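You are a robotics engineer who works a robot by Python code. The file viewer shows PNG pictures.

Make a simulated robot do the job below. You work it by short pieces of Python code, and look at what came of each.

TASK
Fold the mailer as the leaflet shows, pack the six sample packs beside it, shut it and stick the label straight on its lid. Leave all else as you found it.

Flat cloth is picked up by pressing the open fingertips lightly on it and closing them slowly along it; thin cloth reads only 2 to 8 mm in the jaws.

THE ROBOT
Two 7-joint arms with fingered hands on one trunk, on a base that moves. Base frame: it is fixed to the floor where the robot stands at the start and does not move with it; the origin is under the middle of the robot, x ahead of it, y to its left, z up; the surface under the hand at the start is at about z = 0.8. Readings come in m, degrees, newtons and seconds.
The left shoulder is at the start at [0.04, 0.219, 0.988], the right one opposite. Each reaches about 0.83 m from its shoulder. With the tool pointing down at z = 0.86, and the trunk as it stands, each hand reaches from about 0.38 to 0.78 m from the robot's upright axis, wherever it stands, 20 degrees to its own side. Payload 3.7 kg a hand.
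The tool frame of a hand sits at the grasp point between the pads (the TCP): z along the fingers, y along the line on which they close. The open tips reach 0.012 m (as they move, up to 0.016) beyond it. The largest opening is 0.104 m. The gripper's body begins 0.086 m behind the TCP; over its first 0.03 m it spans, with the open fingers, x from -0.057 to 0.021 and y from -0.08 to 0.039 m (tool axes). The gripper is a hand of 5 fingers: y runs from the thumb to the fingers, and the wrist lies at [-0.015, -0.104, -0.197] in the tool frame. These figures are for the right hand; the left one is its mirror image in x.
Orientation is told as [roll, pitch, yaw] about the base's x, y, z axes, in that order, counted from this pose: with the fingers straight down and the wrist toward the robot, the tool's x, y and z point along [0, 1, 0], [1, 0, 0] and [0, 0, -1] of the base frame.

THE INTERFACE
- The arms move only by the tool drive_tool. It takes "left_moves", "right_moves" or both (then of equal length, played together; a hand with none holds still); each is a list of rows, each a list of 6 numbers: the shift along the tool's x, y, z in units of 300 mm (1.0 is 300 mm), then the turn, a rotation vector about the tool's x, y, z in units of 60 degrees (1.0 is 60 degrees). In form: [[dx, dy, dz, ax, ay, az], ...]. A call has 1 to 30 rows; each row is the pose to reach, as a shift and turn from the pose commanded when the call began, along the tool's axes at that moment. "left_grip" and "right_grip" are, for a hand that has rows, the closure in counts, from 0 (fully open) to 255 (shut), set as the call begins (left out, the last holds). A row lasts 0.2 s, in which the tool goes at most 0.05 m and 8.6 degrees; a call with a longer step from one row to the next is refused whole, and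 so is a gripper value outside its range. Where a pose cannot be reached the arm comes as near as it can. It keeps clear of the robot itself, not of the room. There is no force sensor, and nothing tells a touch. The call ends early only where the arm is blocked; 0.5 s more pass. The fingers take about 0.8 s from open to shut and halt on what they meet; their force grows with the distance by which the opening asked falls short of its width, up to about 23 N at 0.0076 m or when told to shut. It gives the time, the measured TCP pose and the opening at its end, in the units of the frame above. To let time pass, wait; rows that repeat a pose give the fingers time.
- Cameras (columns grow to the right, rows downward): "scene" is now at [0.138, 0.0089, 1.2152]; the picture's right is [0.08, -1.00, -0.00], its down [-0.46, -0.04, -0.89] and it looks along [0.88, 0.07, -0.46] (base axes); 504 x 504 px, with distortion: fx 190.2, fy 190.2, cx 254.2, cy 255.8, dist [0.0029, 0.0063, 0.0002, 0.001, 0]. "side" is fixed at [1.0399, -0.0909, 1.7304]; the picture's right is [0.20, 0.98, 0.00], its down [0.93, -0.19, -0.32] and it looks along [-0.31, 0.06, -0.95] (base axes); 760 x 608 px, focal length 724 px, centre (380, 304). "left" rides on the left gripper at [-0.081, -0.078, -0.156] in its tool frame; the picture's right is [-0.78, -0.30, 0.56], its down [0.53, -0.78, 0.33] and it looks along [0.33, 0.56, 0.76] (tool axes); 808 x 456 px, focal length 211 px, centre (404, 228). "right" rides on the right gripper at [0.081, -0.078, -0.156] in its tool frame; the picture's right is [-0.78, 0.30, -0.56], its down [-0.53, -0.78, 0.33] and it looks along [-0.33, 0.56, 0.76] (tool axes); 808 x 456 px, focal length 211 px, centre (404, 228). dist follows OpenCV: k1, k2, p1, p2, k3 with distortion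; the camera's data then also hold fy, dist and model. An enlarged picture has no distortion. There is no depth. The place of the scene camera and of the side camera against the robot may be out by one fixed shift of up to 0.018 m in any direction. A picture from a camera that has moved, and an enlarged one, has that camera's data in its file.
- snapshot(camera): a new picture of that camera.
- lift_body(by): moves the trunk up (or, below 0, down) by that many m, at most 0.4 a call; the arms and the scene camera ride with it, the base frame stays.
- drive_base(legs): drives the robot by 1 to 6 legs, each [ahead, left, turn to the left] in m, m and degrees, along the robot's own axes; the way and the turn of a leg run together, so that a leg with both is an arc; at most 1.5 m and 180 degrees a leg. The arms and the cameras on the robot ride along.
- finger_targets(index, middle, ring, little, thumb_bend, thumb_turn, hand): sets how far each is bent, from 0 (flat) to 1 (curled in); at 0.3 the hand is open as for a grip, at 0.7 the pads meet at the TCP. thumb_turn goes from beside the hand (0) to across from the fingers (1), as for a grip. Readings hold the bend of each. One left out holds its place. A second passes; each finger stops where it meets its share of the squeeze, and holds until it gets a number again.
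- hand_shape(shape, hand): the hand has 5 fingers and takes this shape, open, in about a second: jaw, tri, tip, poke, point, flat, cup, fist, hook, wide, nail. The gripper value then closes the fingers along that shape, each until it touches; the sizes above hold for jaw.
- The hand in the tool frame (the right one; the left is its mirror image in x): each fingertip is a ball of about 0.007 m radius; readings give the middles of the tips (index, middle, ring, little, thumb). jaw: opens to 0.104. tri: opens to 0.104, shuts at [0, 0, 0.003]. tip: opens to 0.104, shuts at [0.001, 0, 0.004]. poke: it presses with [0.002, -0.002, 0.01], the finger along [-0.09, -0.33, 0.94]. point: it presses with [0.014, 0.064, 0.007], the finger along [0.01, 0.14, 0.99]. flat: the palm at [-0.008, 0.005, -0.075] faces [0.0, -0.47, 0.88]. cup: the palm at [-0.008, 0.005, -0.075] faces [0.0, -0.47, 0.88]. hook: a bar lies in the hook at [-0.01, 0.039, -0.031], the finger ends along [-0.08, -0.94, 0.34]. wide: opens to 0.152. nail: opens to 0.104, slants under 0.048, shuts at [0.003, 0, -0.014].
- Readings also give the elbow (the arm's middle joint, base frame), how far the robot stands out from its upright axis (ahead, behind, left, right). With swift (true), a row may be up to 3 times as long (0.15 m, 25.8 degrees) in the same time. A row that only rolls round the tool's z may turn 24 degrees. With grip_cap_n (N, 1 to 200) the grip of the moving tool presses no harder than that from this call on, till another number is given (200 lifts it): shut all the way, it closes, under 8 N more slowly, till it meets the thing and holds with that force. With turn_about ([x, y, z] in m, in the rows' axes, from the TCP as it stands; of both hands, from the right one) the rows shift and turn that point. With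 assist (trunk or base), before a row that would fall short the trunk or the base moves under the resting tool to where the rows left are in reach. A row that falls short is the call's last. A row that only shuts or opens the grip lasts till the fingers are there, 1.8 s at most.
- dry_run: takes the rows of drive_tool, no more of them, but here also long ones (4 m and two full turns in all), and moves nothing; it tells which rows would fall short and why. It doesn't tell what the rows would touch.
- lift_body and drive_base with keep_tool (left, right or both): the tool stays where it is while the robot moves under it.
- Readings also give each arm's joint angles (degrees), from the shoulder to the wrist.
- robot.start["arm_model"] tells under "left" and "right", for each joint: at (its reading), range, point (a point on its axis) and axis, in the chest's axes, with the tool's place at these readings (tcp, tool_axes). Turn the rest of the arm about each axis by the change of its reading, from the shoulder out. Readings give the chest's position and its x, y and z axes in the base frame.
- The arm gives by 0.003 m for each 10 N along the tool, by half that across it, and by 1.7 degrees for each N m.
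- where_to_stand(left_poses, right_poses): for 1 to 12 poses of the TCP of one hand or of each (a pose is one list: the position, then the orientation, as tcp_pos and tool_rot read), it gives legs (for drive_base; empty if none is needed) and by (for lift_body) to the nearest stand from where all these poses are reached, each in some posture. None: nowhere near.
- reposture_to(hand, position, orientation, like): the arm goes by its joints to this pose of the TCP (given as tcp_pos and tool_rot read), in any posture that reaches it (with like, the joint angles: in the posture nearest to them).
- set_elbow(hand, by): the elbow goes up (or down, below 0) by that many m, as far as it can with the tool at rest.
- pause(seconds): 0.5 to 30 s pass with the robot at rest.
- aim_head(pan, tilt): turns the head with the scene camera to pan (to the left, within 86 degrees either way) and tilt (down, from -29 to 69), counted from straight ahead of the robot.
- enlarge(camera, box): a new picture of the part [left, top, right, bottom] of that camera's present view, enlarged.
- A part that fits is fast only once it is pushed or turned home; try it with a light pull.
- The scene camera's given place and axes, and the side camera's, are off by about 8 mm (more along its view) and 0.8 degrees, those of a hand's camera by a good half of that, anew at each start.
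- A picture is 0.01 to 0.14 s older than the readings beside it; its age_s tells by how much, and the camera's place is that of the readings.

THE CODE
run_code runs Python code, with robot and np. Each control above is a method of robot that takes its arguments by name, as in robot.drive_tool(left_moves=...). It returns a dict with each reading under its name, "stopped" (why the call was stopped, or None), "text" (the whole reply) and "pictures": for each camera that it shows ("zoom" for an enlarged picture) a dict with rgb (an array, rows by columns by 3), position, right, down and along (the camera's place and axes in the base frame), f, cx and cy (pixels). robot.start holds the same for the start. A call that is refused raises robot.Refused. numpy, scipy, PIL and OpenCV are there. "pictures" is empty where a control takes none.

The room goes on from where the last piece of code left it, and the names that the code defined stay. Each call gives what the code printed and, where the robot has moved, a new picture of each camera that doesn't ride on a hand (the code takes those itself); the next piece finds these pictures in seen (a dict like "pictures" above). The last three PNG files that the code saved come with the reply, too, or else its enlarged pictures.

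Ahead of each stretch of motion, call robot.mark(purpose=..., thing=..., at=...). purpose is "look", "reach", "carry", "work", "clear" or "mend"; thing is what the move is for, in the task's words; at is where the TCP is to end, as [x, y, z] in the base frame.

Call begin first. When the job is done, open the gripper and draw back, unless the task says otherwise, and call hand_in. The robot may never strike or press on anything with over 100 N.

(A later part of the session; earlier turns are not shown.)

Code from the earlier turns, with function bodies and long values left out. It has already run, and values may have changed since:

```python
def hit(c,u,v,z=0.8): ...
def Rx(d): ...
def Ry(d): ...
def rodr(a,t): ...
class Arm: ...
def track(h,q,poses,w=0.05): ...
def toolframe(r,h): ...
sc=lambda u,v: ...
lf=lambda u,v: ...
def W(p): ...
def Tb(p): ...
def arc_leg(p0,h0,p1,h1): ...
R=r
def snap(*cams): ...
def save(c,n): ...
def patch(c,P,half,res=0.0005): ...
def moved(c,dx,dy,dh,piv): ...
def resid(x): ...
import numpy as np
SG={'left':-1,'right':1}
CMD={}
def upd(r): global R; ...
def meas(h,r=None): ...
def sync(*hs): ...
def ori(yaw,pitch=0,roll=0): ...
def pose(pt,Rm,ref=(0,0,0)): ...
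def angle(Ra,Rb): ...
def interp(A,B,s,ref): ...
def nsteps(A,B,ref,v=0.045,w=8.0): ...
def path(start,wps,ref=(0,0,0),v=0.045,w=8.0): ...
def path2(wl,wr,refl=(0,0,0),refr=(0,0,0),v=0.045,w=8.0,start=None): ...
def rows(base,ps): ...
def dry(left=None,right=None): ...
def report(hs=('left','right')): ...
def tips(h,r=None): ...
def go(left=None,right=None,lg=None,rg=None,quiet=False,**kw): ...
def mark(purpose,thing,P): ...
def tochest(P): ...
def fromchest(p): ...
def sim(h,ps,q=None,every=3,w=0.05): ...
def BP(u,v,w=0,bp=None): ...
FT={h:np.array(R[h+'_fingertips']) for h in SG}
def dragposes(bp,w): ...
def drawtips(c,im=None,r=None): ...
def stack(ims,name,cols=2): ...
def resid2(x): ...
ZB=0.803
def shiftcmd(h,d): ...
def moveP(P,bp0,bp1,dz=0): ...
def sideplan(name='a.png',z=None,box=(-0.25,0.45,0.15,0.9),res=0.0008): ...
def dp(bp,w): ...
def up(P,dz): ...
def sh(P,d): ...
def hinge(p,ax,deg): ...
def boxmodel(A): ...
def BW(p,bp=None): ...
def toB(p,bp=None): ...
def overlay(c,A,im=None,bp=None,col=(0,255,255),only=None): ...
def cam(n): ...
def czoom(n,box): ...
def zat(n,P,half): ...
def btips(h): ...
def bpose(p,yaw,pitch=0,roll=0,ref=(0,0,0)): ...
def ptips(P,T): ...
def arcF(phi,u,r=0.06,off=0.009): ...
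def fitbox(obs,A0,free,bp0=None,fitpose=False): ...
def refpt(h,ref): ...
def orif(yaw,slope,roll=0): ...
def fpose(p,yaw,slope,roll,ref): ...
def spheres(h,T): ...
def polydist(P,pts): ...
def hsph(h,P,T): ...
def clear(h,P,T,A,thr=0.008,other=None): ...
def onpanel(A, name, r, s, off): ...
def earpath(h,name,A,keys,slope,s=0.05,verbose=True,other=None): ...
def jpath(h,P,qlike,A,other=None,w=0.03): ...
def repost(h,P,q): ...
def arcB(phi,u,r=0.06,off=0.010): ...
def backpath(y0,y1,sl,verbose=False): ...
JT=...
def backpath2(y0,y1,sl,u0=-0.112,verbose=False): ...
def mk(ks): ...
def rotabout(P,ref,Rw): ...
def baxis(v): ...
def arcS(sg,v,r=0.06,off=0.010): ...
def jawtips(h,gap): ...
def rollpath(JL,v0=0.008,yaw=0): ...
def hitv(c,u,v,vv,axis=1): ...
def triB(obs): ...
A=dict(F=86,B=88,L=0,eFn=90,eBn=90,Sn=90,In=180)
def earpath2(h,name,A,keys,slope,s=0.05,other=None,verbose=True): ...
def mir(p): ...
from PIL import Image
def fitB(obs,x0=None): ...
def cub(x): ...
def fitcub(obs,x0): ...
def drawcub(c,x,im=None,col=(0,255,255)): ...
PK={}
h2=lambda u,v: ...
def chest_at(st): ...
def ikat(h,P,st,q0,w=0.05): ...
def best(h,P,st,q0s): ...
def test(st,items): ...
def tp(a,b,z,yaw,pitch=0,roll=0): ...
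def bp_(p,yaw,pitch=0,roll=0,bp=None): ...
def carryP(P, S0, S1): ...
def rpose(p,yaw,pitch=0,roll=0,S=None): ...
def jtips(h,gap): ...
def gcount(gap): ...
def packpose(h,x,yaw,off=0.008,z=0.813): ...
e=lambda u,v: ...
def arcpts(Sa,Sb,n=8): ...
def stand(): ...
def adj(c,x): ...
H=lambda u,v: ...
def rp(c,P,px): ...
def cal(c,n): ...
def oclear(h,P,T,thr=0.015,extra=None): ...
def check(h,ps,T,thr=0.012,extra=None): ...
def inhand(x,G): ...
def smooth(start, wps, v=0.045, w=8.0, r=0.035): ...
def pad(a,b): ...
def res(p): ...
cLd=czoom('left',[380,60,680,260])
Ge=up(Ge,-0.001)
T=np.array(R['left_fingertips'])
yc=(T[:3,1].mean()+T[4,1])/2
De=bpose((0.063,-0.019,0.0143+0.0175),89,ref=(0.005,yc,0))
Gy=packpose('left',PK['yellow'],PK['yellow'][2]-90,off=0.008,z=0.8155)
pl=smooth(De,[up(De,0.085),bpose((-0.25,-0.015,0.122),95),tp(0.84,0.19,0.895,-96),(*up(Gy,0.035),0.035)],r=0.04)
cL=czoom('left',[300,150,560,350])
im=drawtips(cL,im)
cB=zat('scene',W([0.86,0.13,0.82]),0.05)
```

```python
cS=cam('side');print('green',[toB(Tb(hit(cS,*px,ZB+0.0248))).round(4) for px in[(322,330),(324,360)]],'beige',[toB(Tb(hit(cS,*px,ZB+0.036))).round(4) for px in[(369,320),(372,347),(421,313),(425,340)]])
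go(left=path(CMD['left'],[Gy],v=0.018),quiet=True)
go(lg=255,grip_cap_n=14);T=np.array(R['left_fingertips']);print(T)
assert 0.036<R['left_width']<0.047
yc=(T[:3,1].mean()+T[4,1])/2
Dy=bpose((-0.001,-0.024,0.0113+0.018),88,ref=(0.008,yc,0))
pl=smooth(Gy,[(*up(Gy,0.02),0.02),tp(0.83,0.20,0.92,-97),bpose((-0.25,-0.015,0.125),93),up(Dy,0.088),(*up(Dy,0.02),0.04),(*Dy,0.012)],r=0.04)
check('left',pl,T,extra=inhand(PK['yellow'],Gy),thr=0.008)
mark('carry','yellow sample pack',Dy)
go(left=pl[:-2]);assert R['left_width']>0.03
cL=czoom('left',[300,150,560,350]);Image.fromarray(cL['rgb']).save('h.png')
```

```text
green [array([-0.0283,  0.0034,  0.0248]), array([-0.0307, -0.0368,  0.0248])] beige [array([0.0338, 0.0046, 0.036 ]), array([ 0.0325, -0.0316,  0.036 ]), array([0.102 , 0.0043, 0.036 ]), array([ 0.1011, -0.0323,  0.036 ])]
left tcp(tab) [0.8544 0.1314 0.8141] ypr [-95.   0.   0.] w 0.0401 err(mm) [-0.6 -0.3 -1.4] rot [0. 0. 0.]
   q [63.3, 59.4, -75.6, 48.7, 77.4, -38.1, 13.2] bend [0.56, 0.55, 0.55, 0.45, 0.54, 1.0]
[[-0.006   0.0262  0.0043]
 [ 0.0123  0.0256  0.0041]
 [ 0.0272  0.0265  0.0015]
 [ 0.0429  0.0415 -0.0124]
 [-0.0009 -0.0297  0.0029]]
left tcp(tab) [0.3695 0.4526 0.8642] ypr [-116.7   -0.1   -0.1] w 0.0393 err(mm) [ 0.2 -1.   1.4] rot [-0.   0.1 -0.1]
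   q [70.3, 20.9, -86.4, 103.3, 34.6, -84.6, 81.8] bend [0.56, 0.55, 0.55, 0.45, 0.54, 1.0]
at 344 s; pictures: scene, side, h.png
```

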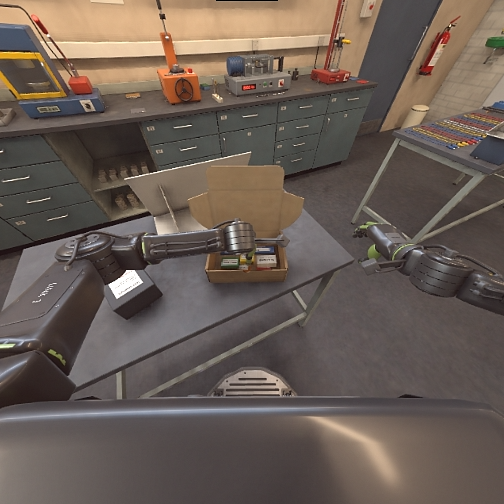

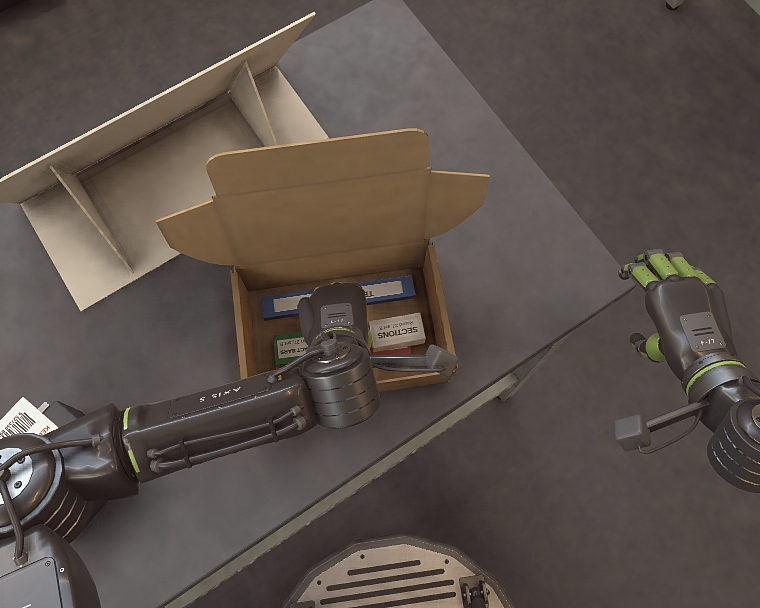

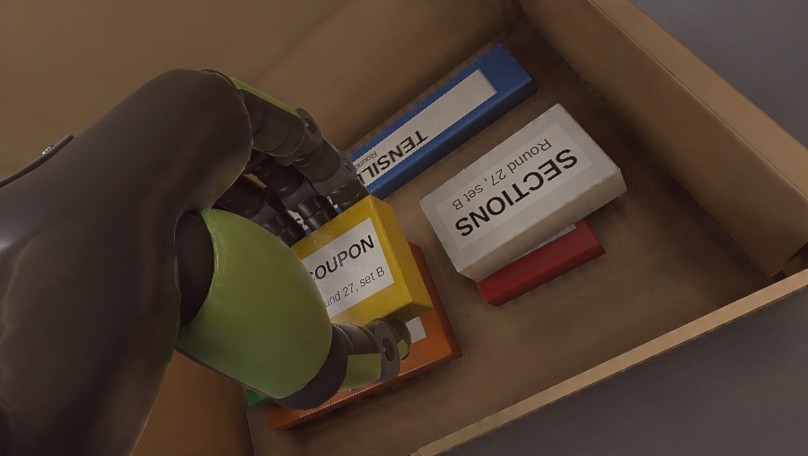

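```python
go(left=pl[-2:],quiet=True)
mark('clear','yellow sample pack',up(Dy,0.088))
go(lg=gcount(0.06))
cL=czoom('left',[300,150,560,350]);Image.fromarray(cL['rgb']).save('h.png')
cb=czoom('scene',[160,150,320,310]);im=overlay(cb,A,only=['base','F','B','Sp','Sn','L','T','Wn','Wp']);Image.fromarray(im).resize((1008,1008),Image.LANCZOS).save('c.png')
cS=zat('side',BW((0,0.05,0.15)),0.2);Image.fromarray(np.hstack([cS['rgb'],overlay(cS,A,only=['base','F','B','Sp','Sn','L','T','Wn','Wp'])])).save('s.png')
print(FT['right'],FT['left'],JT['right'])
```

```text
left tcp(tab) [0.3702 0.4528 0.8328] ypr [-116.7   -0.1    0. ] w 0.0608 err(mm) [ 0.9 -0.8  0.5] rot [-0.1  0.  -0.1]
   q [68.3, 20.7, -89.1, 101.2, 31.8, -81.4, 83.2] bend [0.47, 0.47, 0.47, 0.46, 0.46, 1.0]
[[ 0.0111  0.093  -0.02  ]
 [-0.0105  0.106  -0.0195]
 [-0.0327  0.098  -0.0238]
 [-0.054   0.0731 -0.0328]
 [ 0.041   0.056  -0.047 ]] [[-0.0111  0.093  -0.02  ]
 [ 0.0105  0.106  -0.0195]
 [ 0.0327  0.098  -0.0238]
 [ 0.054   0.0731 -0.0328]
 [-0.041   0.056  -0.047 ]] [[ 0.006   0.058   0.003 ]
 [-0.0105  0.058   0.0044]
 [-0.028   0.059   0.    ]
 [-0.043   0.057  -0.019 ]
 [ 0.     -0.0585  0.002 ]]
at 346 s; pictures: scene, side, h.png, c.png, s.png
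```

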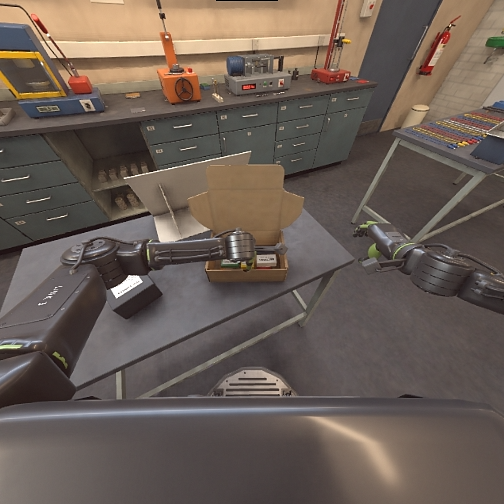

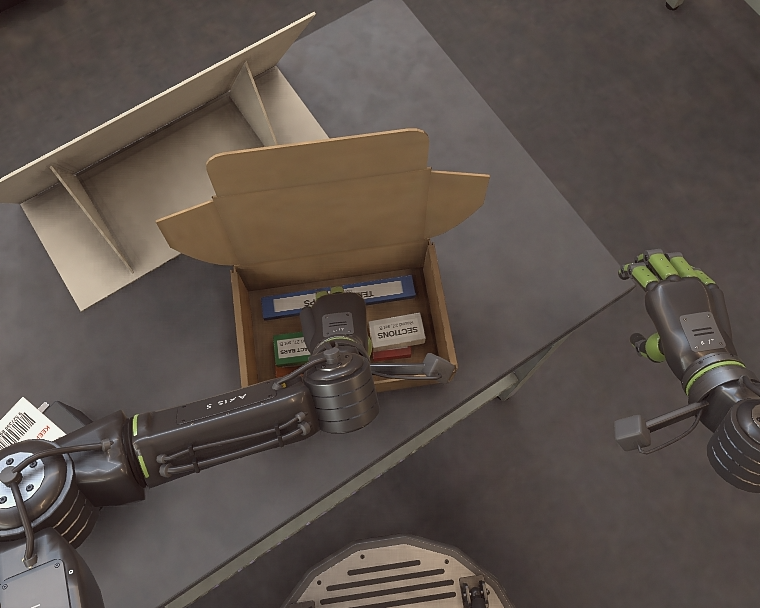

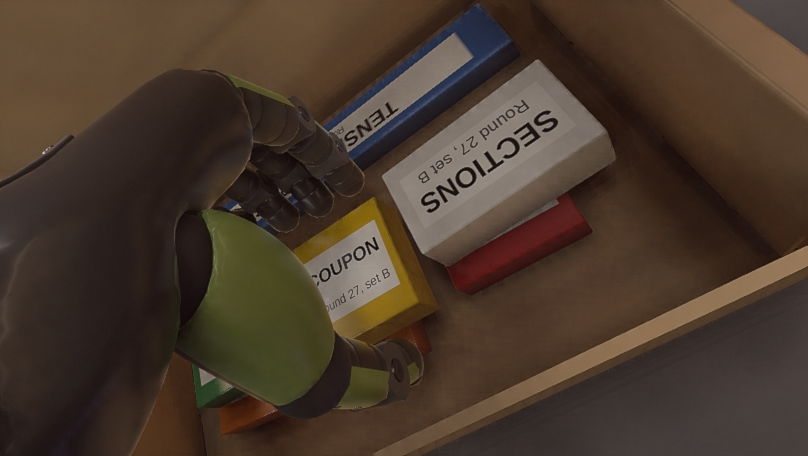

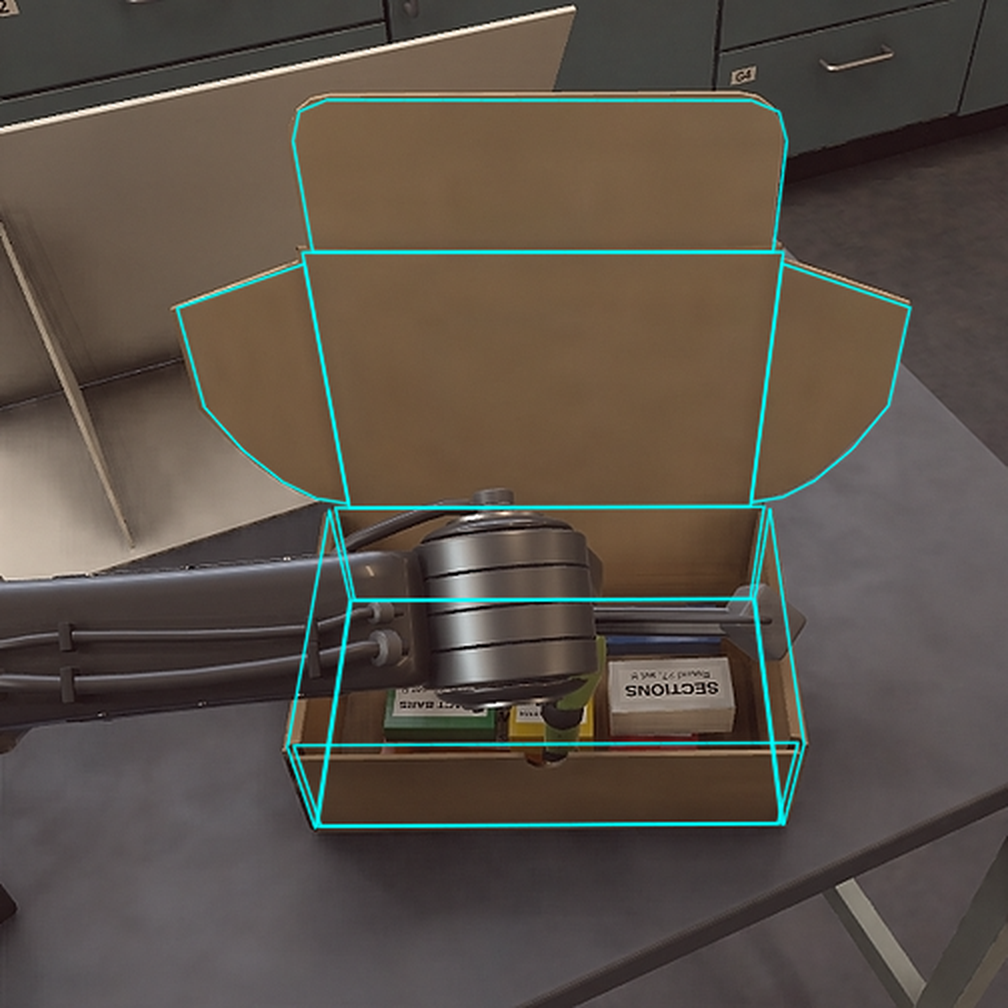

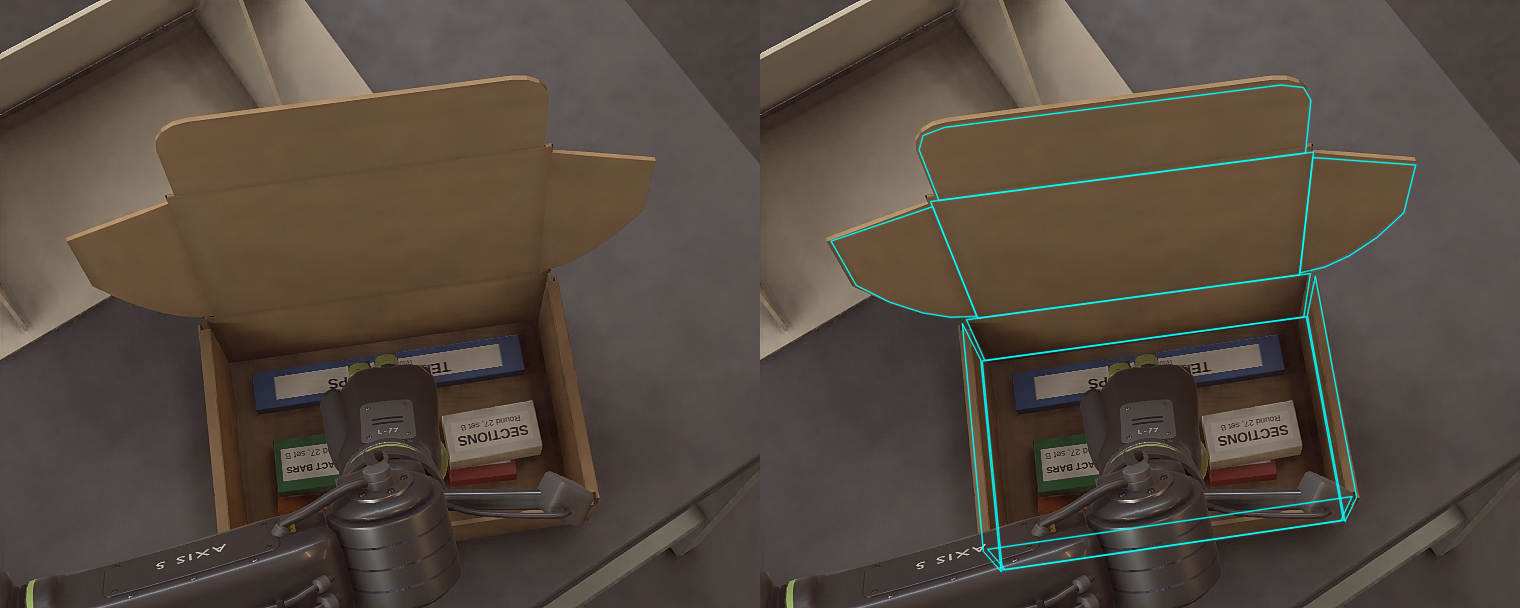

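```python
HL=np.array([0.086,0.0785]);LL=0.160;LEAN=5.0
def lidpt(E,u,s,n=0):
    # E: lid elevation from shut (deg); s along the lid from its hinge, n toward its inner side
    e=np.radians(E);return np.array([u,HL[0]-s*np.cos(e)-n*np.sin(e),HL[1]+s*np.sin(e)-n*np.cos(e)])
def tuckpt(E,T,u,r,off=0):
    t=np.radians(T);return lidpt(E,u,LL+r*np.cos(t)+off*np.sin(t),r*np.sin(t)-off*np.cos(t))
E0=90+LEAN
def Aof(E,T=0,Wg=0): 
    a=dict(A);a.update(L=180-E-A['B'],T=T,Wn=Wg,Wp=Wg);return a
def tuckpose(T,E=E0,r=0.047,u=0.03,pitch=None):
    pitch=np.interp(T,[0,15,104],[-25,-40,-78]) if pitch is None else pitch
    return bpose(tuckpt(E,T,u,r),90,pitch,0,ref=(0,0,0.0035))
def wingpose(h,th,E,s=0.113,ell=0.014,out=0,psi=None,slope=20,roll=65):
    sg=SG[h];psi=np.interp(th,[0,70],[30,20]) if psi is None else psi
    t=np.radians(th);p=np.radians(psi+3);C=np.array([0.117,0]);e=np.array([np.cos(t),np.sin(t)]);m=np.array([np.sin(t),-np.cos(t)]);f=np.array([-np.sin(p),-np.cos(p)]);g=np.array([np.cos(p),-np.sin(p)])
    tip=C+0.068*e+0.0015*m+0.008*g+ell*f
    if (tip-C)@m<0.0085: tip=C+(0.068-ell)*e+0.0085*m
    return fpose(lidpt(E,sg*(tip[0]+out),s,tip[1]),90+sg*psi,slope,sg*roll,FT[h][0])
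print(A)
# right hand: to the tuck, fold, back off, to the wing
T0=tuckpose(0)
pr1=smooth(CMD['right'],[bpose((0.22,-0.03,0.27),90,-25),bpose((0.05,0.06,0.325),90,-25),(*up(T0,0.033),0.03),(*T0,0.02)],r=0.03)
pr2=[tuckpose(T) for T in (5,11,18,26,35,45,55,65,75,85,93,99,104)]
pr3=[tuckpose(T,pitch=p) for T,p in((92,-74),(78,-68),(64,-62))]
Pb=(pr3[-1][0]-pr3[-1][1][:,2]*0.05,pr3[-1][1])
WR=wingpose('right',0,E0,out=0.03);WL=wingpose('left',0,E0,out=0.03)
pr4=smooth(pr3[-1],[Pb,(Pb[0]+BW((0.17,-0.01,0))-BW((0,0,0)),interp(Pb,WR,0.4,(0,0,0))[1]),WR])
seq=[(0,E0),(3,E0-9),(15,E0-6),(30,E0-3),(50,E0),(70,E0+1),(85,E0+1),(94,E0),(94,80),(94,60),(94,45),(94,32)]
print('RIGHT');q=sim('right',pr1,every=4);q=sim('right',pr2,q=q,every=4);q=sim('right',pr3+pr4,q=q,every=3);q=sim('right',[wingpose('right',*x) for x in seq],q=q,every=2)
pl1=smooth(CMD['left'],[up(CMD['left'],0.095),bpose((-0.2,-0.03,0.17),85,-25,-20),WL])
print('LEFT');q=sim('left',pl1,every=3);q=sim('left',[wingpose('left',*x) for x in seq],q=q,every=2)
```

```text
{'F': 90, 'B': 87, 'L': -2, 'eFn': 90, 'eBn': 90, 'Sn': 90, 'In': 180, 'eFp': 95, 'eBp': 90, 'Sp': 90, 'Ip': 180}
RIGHT
0 [ 76.  82. -87. 136.  21. -56.  77.] elbow [0.05 1.03 1.15] wrist [0.17 0.77 1.12] 
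4 [ 90.  53. -78. 130.  38. -83.  75.] elbow [0.05 0.88 1.17] wrist [0.26 0.68 1.22] 
8 [ 97.  24. -80. 102.  39. -86.  76.] elbow [0.13 0.74 1.2 ] wrist [0.35 0.56 1.26] 
11 [ 94.  19. -84.  94.  34. -80.  76.] elbow [0.15 0.72 1.19] wrist [0.36 0.52 1.23] 
0 [ 93.  20. -85.  98.  28. -80.  80.] elbow [0.14 0.72 1.18] wrist [0.36 0.53 1.21] 
4 [ 86.  22. -91. 110.   0. -87.  91.] elbow [0.13 0.73 1.14] wrist [0.39 0.58 1.14] 
8 [ 75.  22. -96. 111. -30. -91.  96.] elbow [0.14 0.74 1.08] wrist [0.4  0.6  1.04] 
12 [ 62.  21. -95. 103. -54. -88.  99.] elbow [0.15 0.76 1.02] wrist [0.39 0.6  0.97] 
0 [ 62.  22. -90. 107. -49. -86.  94.] elbow [0.15 0.76 1.02] wrist [0.4 0.6 1. ] 
3 [ 63.  23. -78. 121. -30. -90.  78.] elbow [0.15 0.76 1.03] wrist [0.4  0.64 1.09] 
6 [ 59.  49. -59. 134.   3. -72.  83.] elbow [0.07 0.88 1.06] wrist [0.28 0.7  1.15] 
9 [ 58.  67. -53. 126.  38. -46.  81.] elbow [0.04 0.97 1.1 ] wrist [0.17 0.71 1.16] 
12 [ 61.  68. -59. 111.  77. -34.  57.] elbow [0.04 0.97 1.11] wrist [0.1  0.69 1.14] 
15 [ 55.  61. -56.  91. 115. -43.  27.] elbow [0.05 0.94 1.08] wrist [0.03 0.65 1.08] 
0 [ 56.  58. -58.  94. 110. -41.  34.] elbow [0.05 0.93 1.07] wrist [0.06 0.64 1.08] 
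2 [ 54.  64. -59. 104. 104. -35.  42.] elbow [0.05 0.96 1.08] wrist [0.08 0.67 1.09] 
4 [ 56.  66. -64. 115.  82. -30.  69.] elbow [0.05 0.97 1.09] wrist [0.13 0.69 1.09] 
6 [ 54.  62. -63. 122.  60. -34.  92.] elbow [0.05 0.95 1.08] wrist [0.18 0.69 1.09] 
8 [ 48.  64. -61. 128.  50. -34.  99.] elbow [0.05 0.97 1.07] wrist [0.2  0.71 1.07] 
10 [ 32.  66. -60. 132.  31. -28. 107.] elbow [0.06 1.   1.04] wrist [0.22 0.76 1.01] 
11 [ 26.  64. -59. 129.  25. -26. 108.] elbow [0.07 1.01 1.03] wrist [0.22 0.76 0.99] 
LEFT
0 [ 72.  21. -86. 104.  37. -85.  82.] elbow [0.71 0.47 1.07] wrist [0.43 0.54 1.07] 
3 [ 74.  44. -81. 123.  35. -75.  80.] elbow [0.84 0.47 1.1 ] wrist [0.55 0.52 1.12] 
6 [ 65.  75. -76. 126.  34. -35.  76.] elbow [0.98 0.56 1.13] wrist [0.71 0.47 1.1 ] 
9 [ 72.  74. -81. 109.  92. -25.  40.] elbow [0.98 0.55 1.14] wrist [0.74 0.39 1.1 ] 
12 [ 64.  67. -70.  90. 129. -40.  18.] elbow [0.95 0.53 1.11] wrist [0.75 0.32 1.08] 
0 [ 65.  65. -71.  93. 123. -36.  24.] elbow [0.94 0.53 1.11] wrist [0.72 0.33 1.08] 
2 [ 63.  70. -71. 103. 117. -31.  32.] elbow [0.97 0.54 1.11] wrist [0.73 0.37 1.09] 
4 [ 67.  72. -78. 114.  93. -23.  60.] elbow [0.97 0.55 1.12] wrist [0.71 0.42 1.09] 
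6 [ 66.  70. -78. 122.  64. -25.  92.] elbow [0.96 0.54 1.12] wrist [0.68 0.46 1.09] 
8 [ 59.  72. -75. 128.  51. -25. 102.] elbow [0.97 0.55 1.11] wrist [0.69 0.49 1.07] 
10 [ 40.  73. -70. 132.  25. -21. 117.] elbow [0.99 0.58 1.09] wrist [0.71 0.53 1.01] 
11 [ 32.  72. -67. 129.  17. -19. 119.] elbow [0.99 0.58 1.07] wrist [0.71 0.54 0.99]
at 346 s; pictures: none, as the robot has not moved
```

```python
def wingpose(h,th,E,s=0.112,ell=0.014,out=0,psi=None,slope=27,roll=62):
    sg=SG[h];psi=np.interp(th,[0,70],[30,18]) if psi is None else psi
    t=np.radians(th);p=np.radians(psi+3);C=np.array([0.117,0]);e=np.array([np.cos(t),np.sin(t)]);m=np.array([np.sin(t),-np.cos(t)]);f=np.array([-np.sin(p),-np.cos(p)]);g=np.array([np.cos(p),-np.sin(p)])
    tip=C+0.068*e+0.0015*m+0.008*g+ell*f
    if (tip-C)@m<0.0085: tip=C+(0.068-ell)*e+0.0085*m
    return fpose(lidpt(E,sg*(tip[0]+out),s,tip[1]),90+sg*psi,slope,sg*roll,FT[h][0])
A_save=dict(A)
def withA(a,f):
    global A
    old=A;A=a
    try: return f()
    finally: A=old
for th,E in seq:
    for h in('right','left'):
        P=wingpose(h,th,E);s=withA(Aof(E,60,th),lambda:oclear(h,P,FT[h],0.012))
        if h=='right' or 'd' in s.split(':')[0] or 'disp' in s or 'brace' in s or 'sheet' in s: print(th,E,h,s)
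print(ptips(wingpose('right',94,32),FT['right']).round(3));print(ptips(wingpose('right',0,95),FT['right']).round(3))
check('right',pr1,jtips('right',0.05),thr=0.012)
for T_,P in zip((5,11,18,26,35,45,55,65,75,85,93,99,104),pr2): print(T_,withA(Aof(E0,T_),lambda:oclear('right',P,jtips('right',0.003),0.004)))
WR=wingpose('right',0,E0,out=0.025);WL=wingpose('left',0,E0,out=0.025)
pl1=smooth(CMD['left'],[up(CMD['left'],0.095),bpose((-0.22,-0.04,0.16),85,-25,-20),WL]);check('left',pl1,jtips('left',0.06),thr=0.02)
q=sim('left',pl1,every=4);q=sim('left',[wingpose('left',*x) for x in seq],q=q,every=3)
```

```text
0 95.0 right Wp:idx 1
3 86.0 right Wp:idx 2
15 89.0 right Wp:idx 2
30 92.0 right Wp:idx 2
50 95.0 right Wp:idx 2
70 96.0 right Wp:idxT 1
85 96.0 right Wp:idxT -0
94 95.0 right Wp:idxT 0
94 80 right Wp:idxT -0
94 60 right Wp:idxT -0
94 45 right T:th 7 | Wp:idxT -0
94 32 right T:th 5 | Wp:idxT -0 | Ip:idxT 5
[[ 0.122 -0.038  0.092]
 [ 0.135 -0.03   0.072]
 [ 0.15  -0.043  0.058]
 [ 0.167 -0.072  0.052]
 [ 0.122 -0.066  0.138]]
[[0.184 0.113 0.189]
 [0.196 0.123 0.169]
 [0.213 0.114 0.155]
 [0.235 0.089 0.149]
 [0.19  0.086 0.235]]
5 T:litT -6
11 T:litT -6
18 T:litT -5
26 T:litT -3
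35 T:thT -2
45 T:thT -2
55 T:thT -2
65 T:thT -2
75 T:thT -3
85 T:thT -3
93 T:th -4
99 T:th -5
104 T:th -5
   left 0 [ 0.007 -0.022  0.073] F:th 11
0 [ 72.  21. -86. 104.  37. -85.  82.] elbow [0.71 0.47 1.07] wrist [0.43 0.54 1.07] 
4 [ 70.  57. -79. 128.  31. -64.  79.] elbow [0.91 0.5  1.1 ] wrist [0.61 0.51 1.11] 
8 [ 71.  77. -80. 116.  71. -28.  53.] elbow [0.99 0.57 1.14] wrist [0.74 0.42 1.11] 
12 [ 71.  65. -73.  90. 119. -47.  28.] elbow [0.94 0.52 1.12] wrist [0.73 0.32 1.11] 
0 [ 71.  63. -74.  92. 115. -45.  33.] elbow [0.93 0.52 1.12] wrist [0.71 0.33 1.11] 
3 [ 70.  70. -75. 107. 103. -37.  52.] elbow [0.96 0.54 1.13] wrist [0.71 0.38 1.12] 
6 [ 72.  68. -78. 122.  70. -37.  92.] elbow [0.95 0.53 1.13] wrist [0.67 0.46 1.12] 
9 [ 60.  72. -78. 133.  49. -33. 106.] elbow [0.98 0.56 1.11] wrist [0.69 0.52 1.07] 
11 [ 48.  72. -78. 132.  32. -29. 114.] elbow [0.98 0.57 1.09] wrist [0.7  0.53 1.02]
at 346 s; pictures: none, as the robot has not moved
```

```python
WL=wingpose('left',0,E0,out=0.04);WR=wingpose('right',0,E0,out=0.04)
pl1=smooth(CMD['left'],[up(CMD['left'],0.095),bpose((-0.22,-0.04,0.16),85,-25,-20),WL])
pr1=[CMD['right']]*2+smooth(CMD['right'],[bpose((0.24,-0.03,0.27),90,-25),bpose((0.05,0.06,0.327),90,-25),(*up(T0,0.035),0.03)],r=0.03)
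pl1,pr1=pad(pl1,pr1)
for a,b in zip(pl1,pr1):
    s=clear('left',a,jtips('left',0.06),{},thr=-1,other=('right',b,jtips('right',0.05)))
    if s: print(s)
mark('reach','mailer tuck flap',T0)
go(left=pl1,right=pr1,rg=gcount(0.05),grip_cap_n=200)
cR=czoom('right',[250,120,570,360]);im=overlay(cR,A,only=['L','T','Wp']);im=drawtips(cR,im)
cL=cam('left');im2=overlay(cL,A,only=['L','T','Wn','B','Sn']);Image.fromarray(np.vstack([im,im2])).save('h.png')
```

```text
left tcp(tab) [0.5629 0.3207 0.9918] ypr [-119.5   11.9  -53.8] w 0.0605 err(mm) [ 1.2 -0.9  1.6] rot [0.2 0.2 0.1]
   q [72.2, 66.0, -75.0, 88.7, 122.0, -47.1, 25.4] bend [0.47, 0.47, 0.47, 0.48, 0.47, 1.0]
right tcp(tab) [0.2963 0.3491 1.1238] ypr [-114.4  -24.9   -0.1] w 0.0493 err(mm) [-0.1 -0.4 -2.1] rot [0.1 0.  0.2]
   q [96.2, 19.3, -80.5, 93.3, 37.4, -81.8, 72.7] bend [0.5, 0.51, 0.51, 0.51, 0.51, 1.0]
at 350 s; pictures: scene, side, h.png
```

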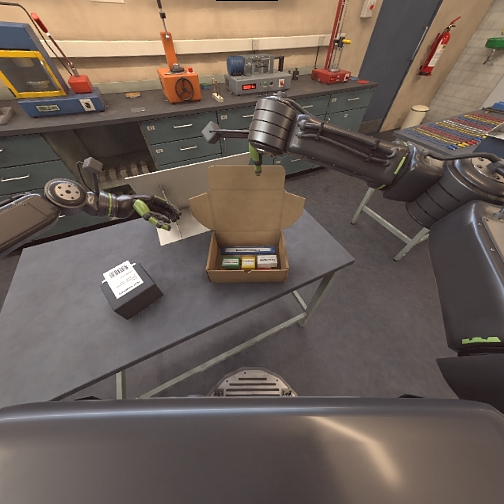

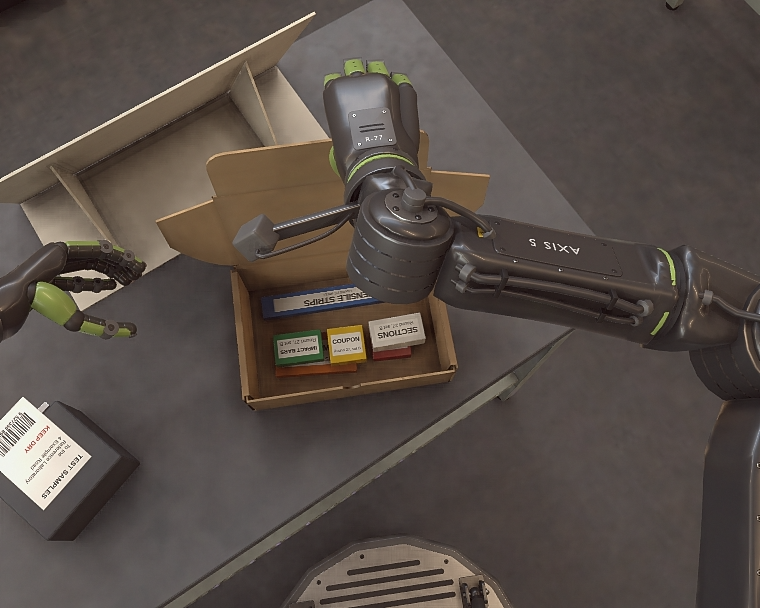

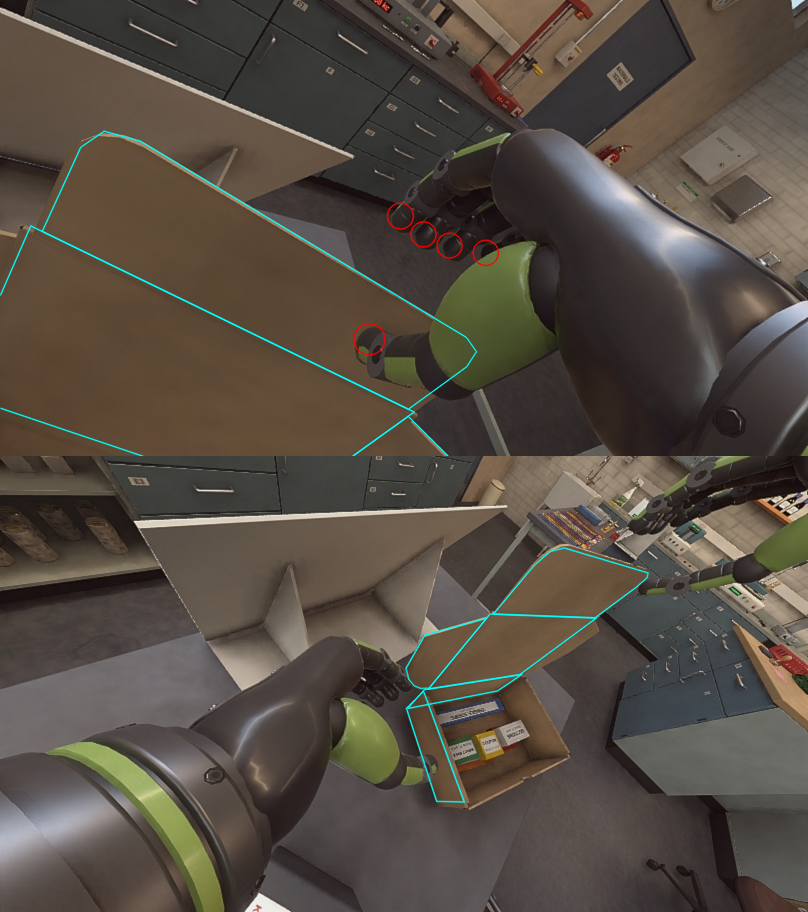

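```python
go(right=path(CMD['right'],[T0],v=0.02),quiet=True)
go(rg=255,grip_cap_n=200);print(btips('right').round(4))
mark('work','mailer tuck flap',pr2[-1])
ps=path(CMD['right'],pr2[:5]);go(right=ps)
print(btips('right').round(4))
def look(a,only=('L','T','Wn','Wp'),name='h.png'):
    cL=czoom('left',[380,30,700,330]);im2=overlay(cL,a,only=list(only))
    c3=zat('side',BW((0,0.03,0.15)),0.2)
    Image.fromarray(np.vstack([cL['rgb'],im2])).save(name);Image.fromarray(np.hstack([c3['rgb'],overlay(c3,a,only=list(only)+['base','F','Sn','Sp'])])).save('s.png');return cL,c3
cL,c3=look(Aof(E0,35))
```

```text
right tcp(tab) [0.2959 0.3517 1.0875] ypr [-114.4  -24.8   -0.2] w 0.0037 err(mm) [-0.5  2.2 -3.4] rot [0.3 0.1 0.1]
   q [93.5, 20.2, -83.3, 95.0, 34.4, -80.2, 75.7] bend [0.71, 0.71, 0.71, 0.7, 0.67, 1.0]
[[0.0253 0.1048 0.2827]
 [0.0428 0.1043 0.2847]
 [0.06   0.105  0.2851]
 [0.0749 0.1056 0.2992]
 [0.0313 0.091  0.2768]]
right tcp(tab) [0.3087 0.38   1.0856] ypr [-113.9  -48.3   -0.4] w 0.0012 err(mm) [0.3 4.4 1.7] rot [0.3 0.1 0.4]
   q [88.9, 23.8, -93.5, 111.5, 2.1, -86.3, 92.9] bend [0.71, 0.71, 0.71, 0.7, 0.67, 1.0]
[[0.0254 0.074  0.2825]
 [0.0429 0.0728 0.2842]
 [0.0601 0.0735 0.2849]
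 [0.0736 0.0666 0.2978]
 [0.0321 0.0642 0.2736]]
at 355 s; pictures: scene, side, h.png, s.png
```

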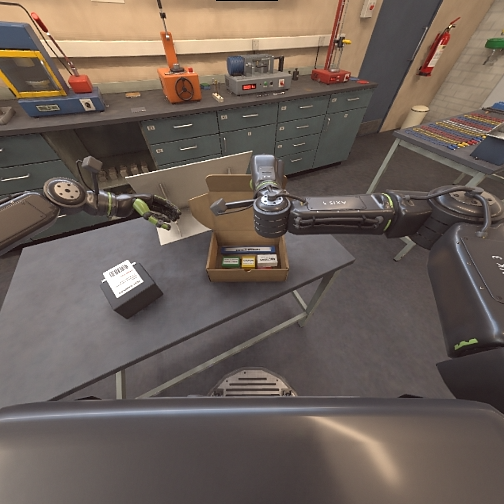

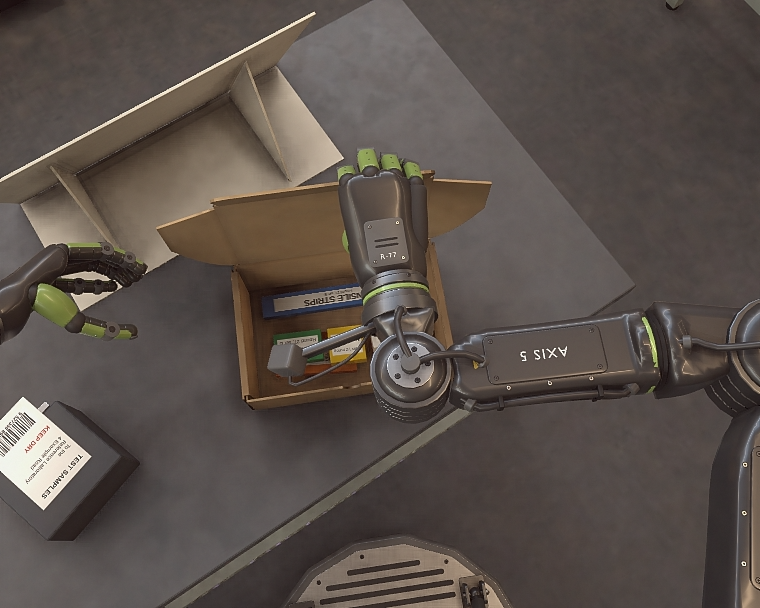

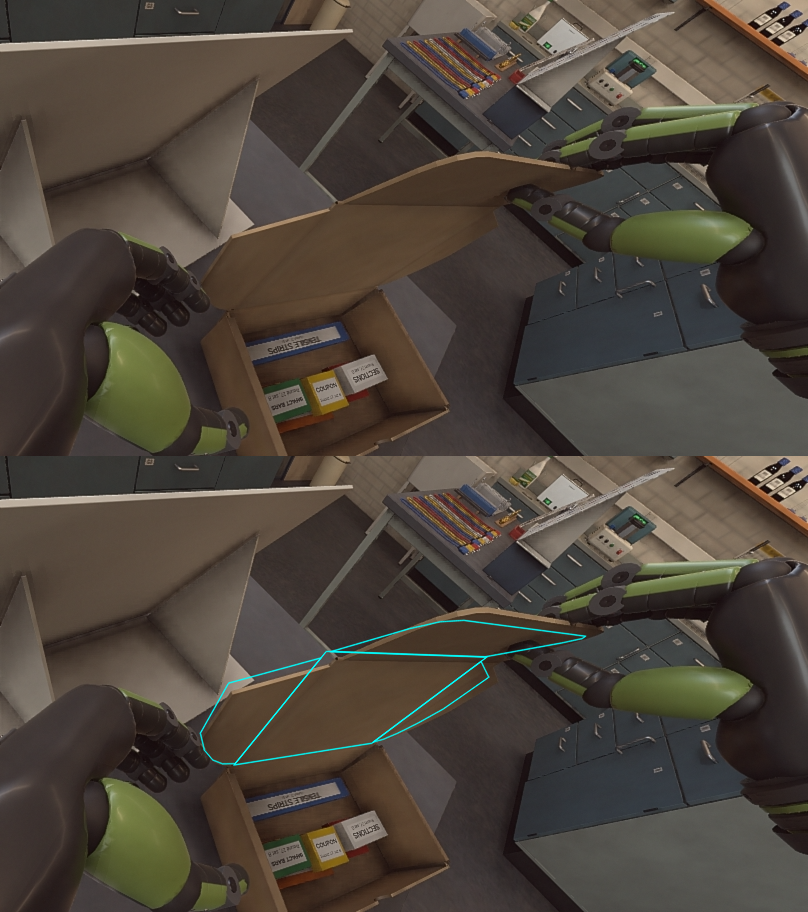

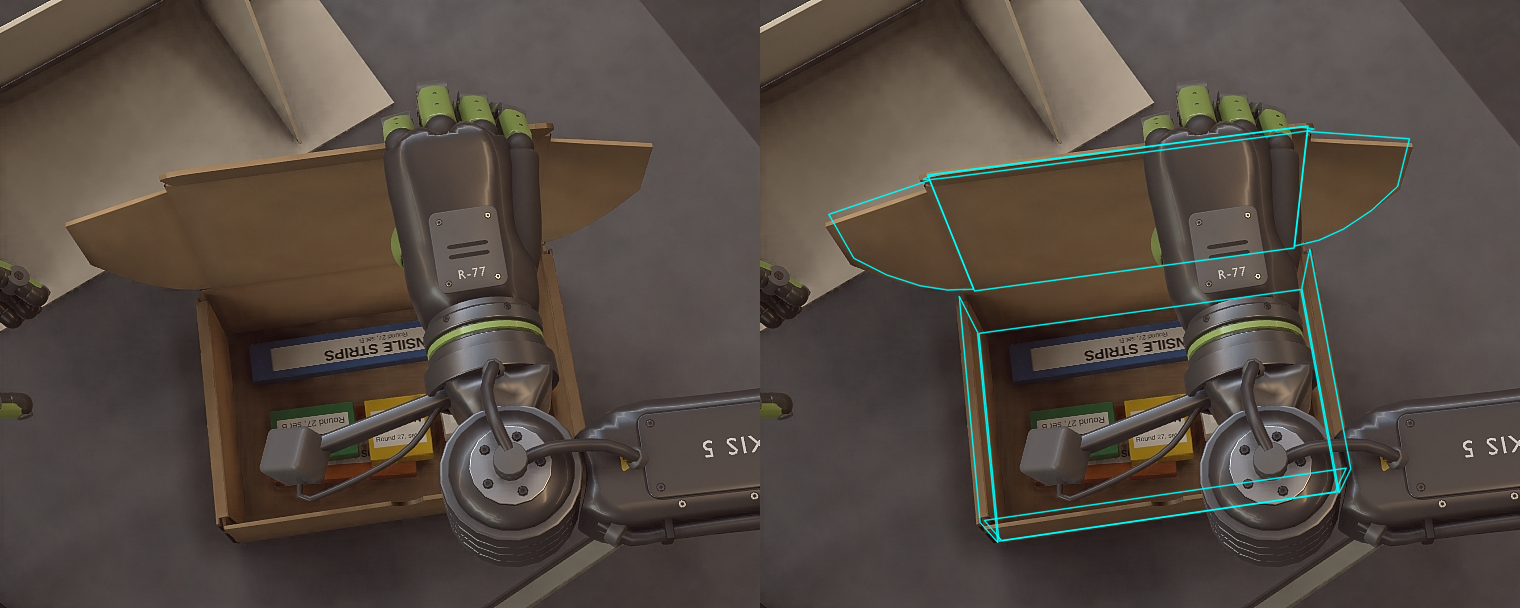

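```python
go(right=path(CMD['right'],pr2[5:]))
print(btips('right').round(4))
cL,c3=look(Aof(E0,104))
```

```text
right tcp(tab) [0.3182 0.3992 1.0388] ypr [-115.3  -78.7    1. ] w 0.0011 err(mm) [-0.   2.   4.5] rot [-0.7  0.1  0.3]
   q [76.2, 19.5, -111.2, 104.2, -44.5, -99.0, 109.4] bend [0.71, 0.71, 0.71, 0.71, 0.67, 1.0]
[[0.0248 0.0521 0.238 ]
 [0.0412 0.0509 0.2396]
 [0.0579 0.0478 0.2394]
 [0.0724 0.0365 0.2445]
 [0.0313 0.0482 0.2253]]
at 356 s; pictures: scene, side, h.png, s.png
```

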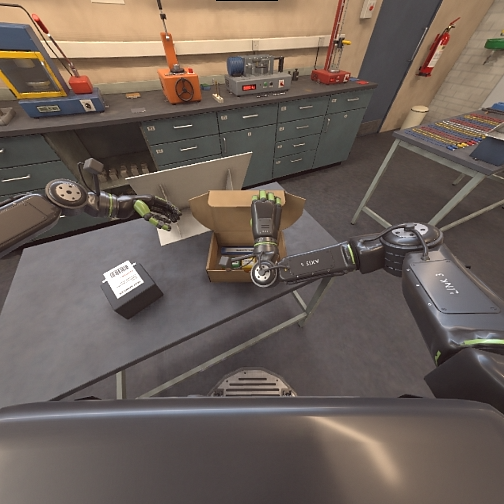

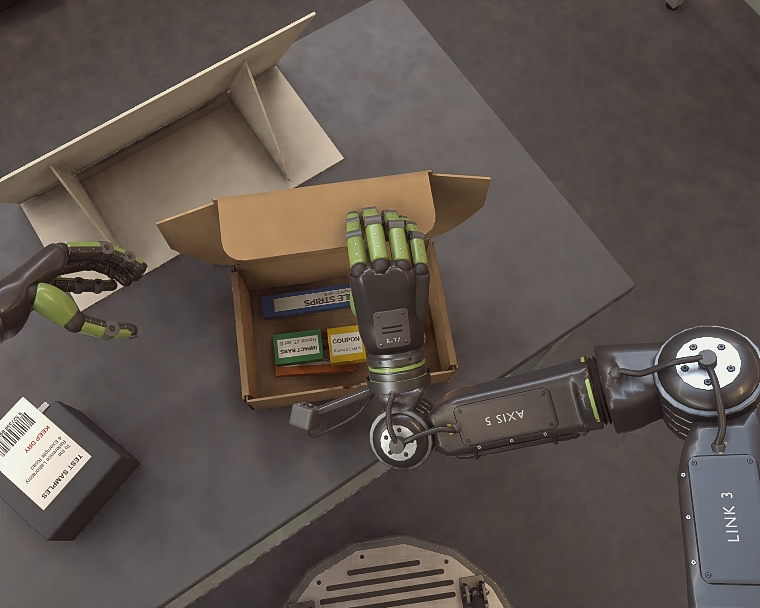

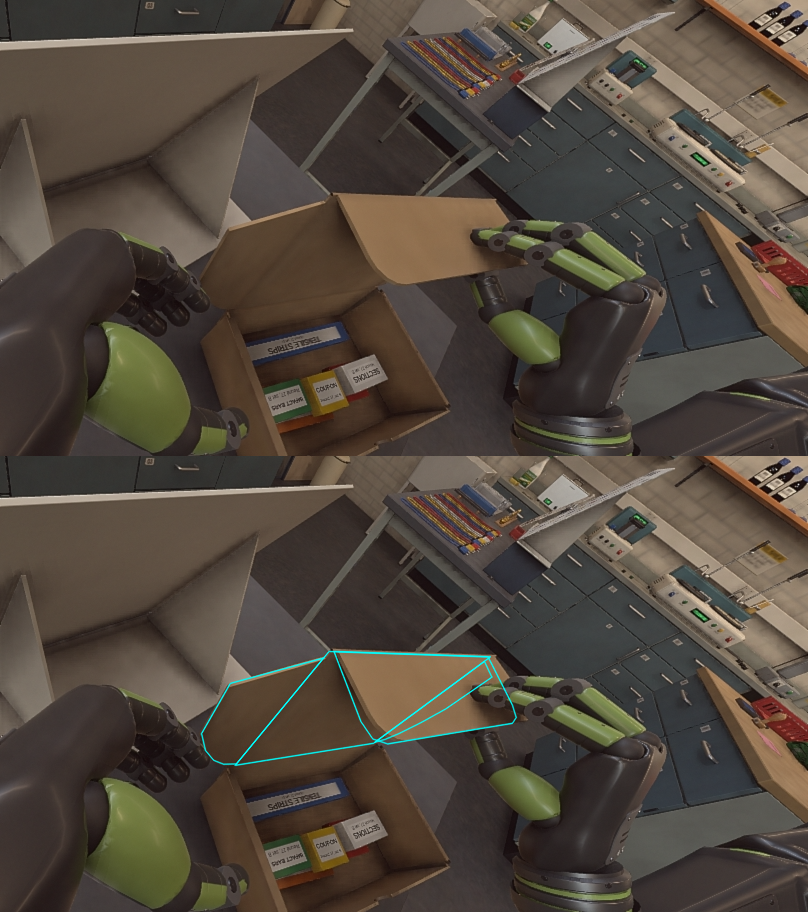

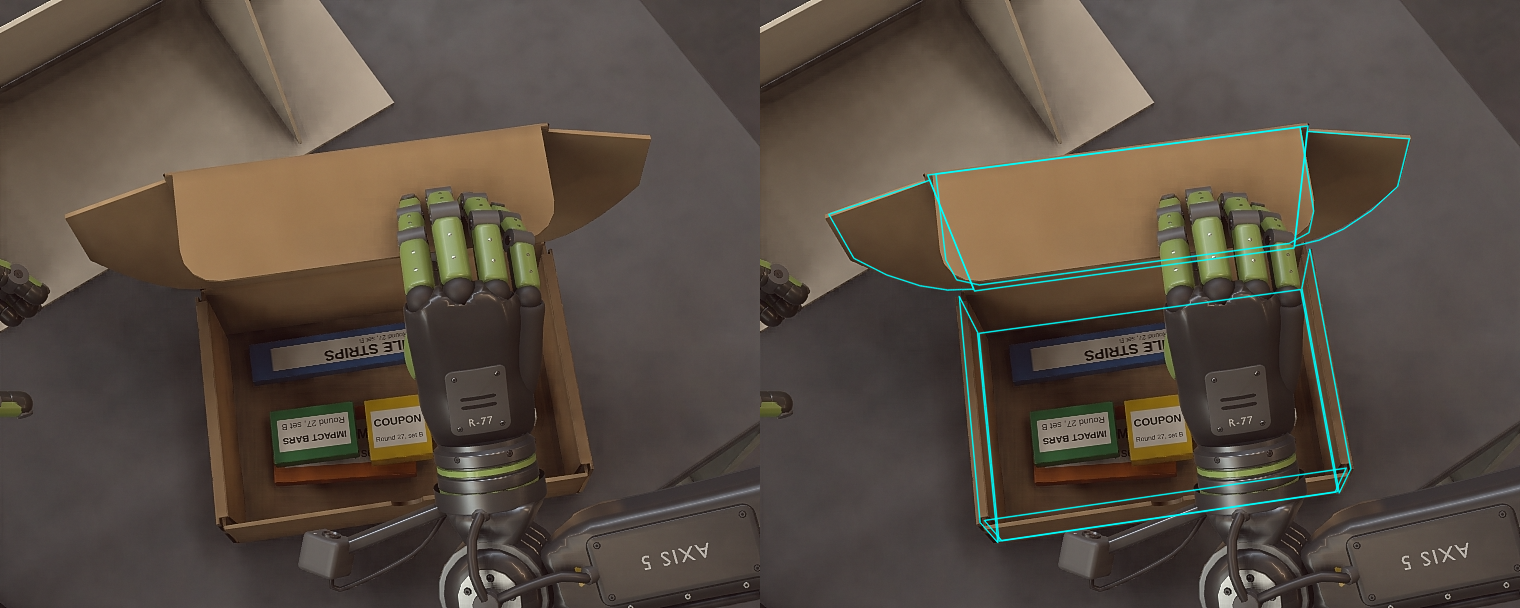

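```python
pr3=[tuckpose(T,pitch=p) for T,p in((86,-72),(68,-66))]
Pb=(pr3[-1][0]-pr3[-1][1][:,2]*0.05+np.array([0,0,0.008]),pr3[-1][1])
pr4=smooth(pr3[-1],[Pb,(Pb[0]+BW((0.19,-0.005,-0.01))-BW((0,0,0)),interp(Pb,WR,0.5,(0,0,0))[1]),WR])
ps=path(CMD['right'],pr3)+pr4
withA(Aof(E0,57),lambda:check('right',pr4,jtips('right',0.05),thr=0.012));q=sim('right',ps,every=3)
mark('clear','mailer tuck flap',Pb)
go(right=ps[:4],rg=gcount(0.05),quiet=True)
mark('reach','mailer lid wings',wingpose('right',0,E0))
go(right=ps[4:])
for h in('left','right'): upd(robot.hand_shape(shape='flat',hand=h))
print(btips('right').round(4));print(btips('left').round(4));report()
cL=czoom('left',[330,30,650,330]);cR=czoom('right',[158,30,478,330]);a=Aof(E0,56)
Image.fromarray(np.vstack([overlay(cL,a,only=['L','T','Wn']),overlay(cR,a,only=['L','T','Wp'])])).save('h.png')
c3=zat('side',BW((0,0.03,0.15)),0.22);Image.fromarray(np.hstack([c3['rgb'],drawtips(c3,overlay(c3,a,only=['L','T','Wn','Wp']))])).save('s.png')
```

```text
0 [  76.   21. -104.  108.  -38.  -95.  103.] elbow [0.15 0.74 1.09] wrist [0.4  0.6  1.01] 
3 [ 75.  33. -89. 128. -21. -92.  92.] elbow [0.11 0.78 1.09] wrist [0.37 0.66 1.1 ] 
6 [ 75.  59. -76. 133.  10. -64.  96.] elbow [0.05 0.91 1.13] wrist [0.25 0.7  1.15] 
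9 [ 80.  72. -76. 121.  52. -38.  78.] elbow [0.04 0.98 1.15] wrist [0.14 0.71 1.18] 
12 [ 78.  68. -79. 103.  98. -36.  44.] elbow [0.04 0.96 1.14] wrist [0.07 0.67 1.15] 
14 [ 72.  62. -75.  89. 119. -47.  28.] elbow [0.05 0.93 1.12] wrist [0.03 0.64 1.11] 
right tcp(tab) [0.1547 0.5059 0.9893] ypr [-109.8   12.    53.5] w 0.0496 err(mm) [-1.8 -1.1 -0.9] rot [ 0.2 -0.1 -0.2]
   q [84.1, 63.3, -91.4, 89.1, 127.8, -41.5, 24.1] bend [0.51, 0.51, 0.5, 0.51, 0.52, 1.0]
[[0.2274 0.1155 0.1892]
 [0.235  0.1222 0.1662]
 [0.2525 0.1123 0.1539]
 [0.2762 0.0895 0.1486]
 [0.2277 0.0852 0.2391]]
[[-0.227   0.1167  0.191 ]
 [-0.235   0.1223  0.1673]
 [-0.2535  0.1129  0.1547]
 [-0.2779  0.0925  0.1486]
 [-0.2297  0.0861  0.2348]]
left tcp(tab) [0.5616 0.3218 0.9896] ypr [-119.6   11.8  -53.6] w 0.0001 err(mm) [-0.2  0.2 -0.6] rot [ 0.1  0.1 -0. ]
   q [72.8, 66.0, -76.0, 88.7, 122.6, -46.7, 24.9] bend [0.0, 0.0, 0.0, 0.0, 0.7, 0.0]
right tcp(tab) [0.1547 0.5058 0.9896] ypr [-109.8   11.9   53.5] w 0.0960 err(mm) [-1.7 -1.3 -0.6] rot [ 0.1 -0.  -0.2]
   q [84.2, 63.3, -91.4, 89.1, 127.8, -41.5, 24.1] bend [0.02, 0.02, 0.02, 0.06, 0.34, 0.17]
at 364 s; pictures: scene, side, h.png, s.png
```

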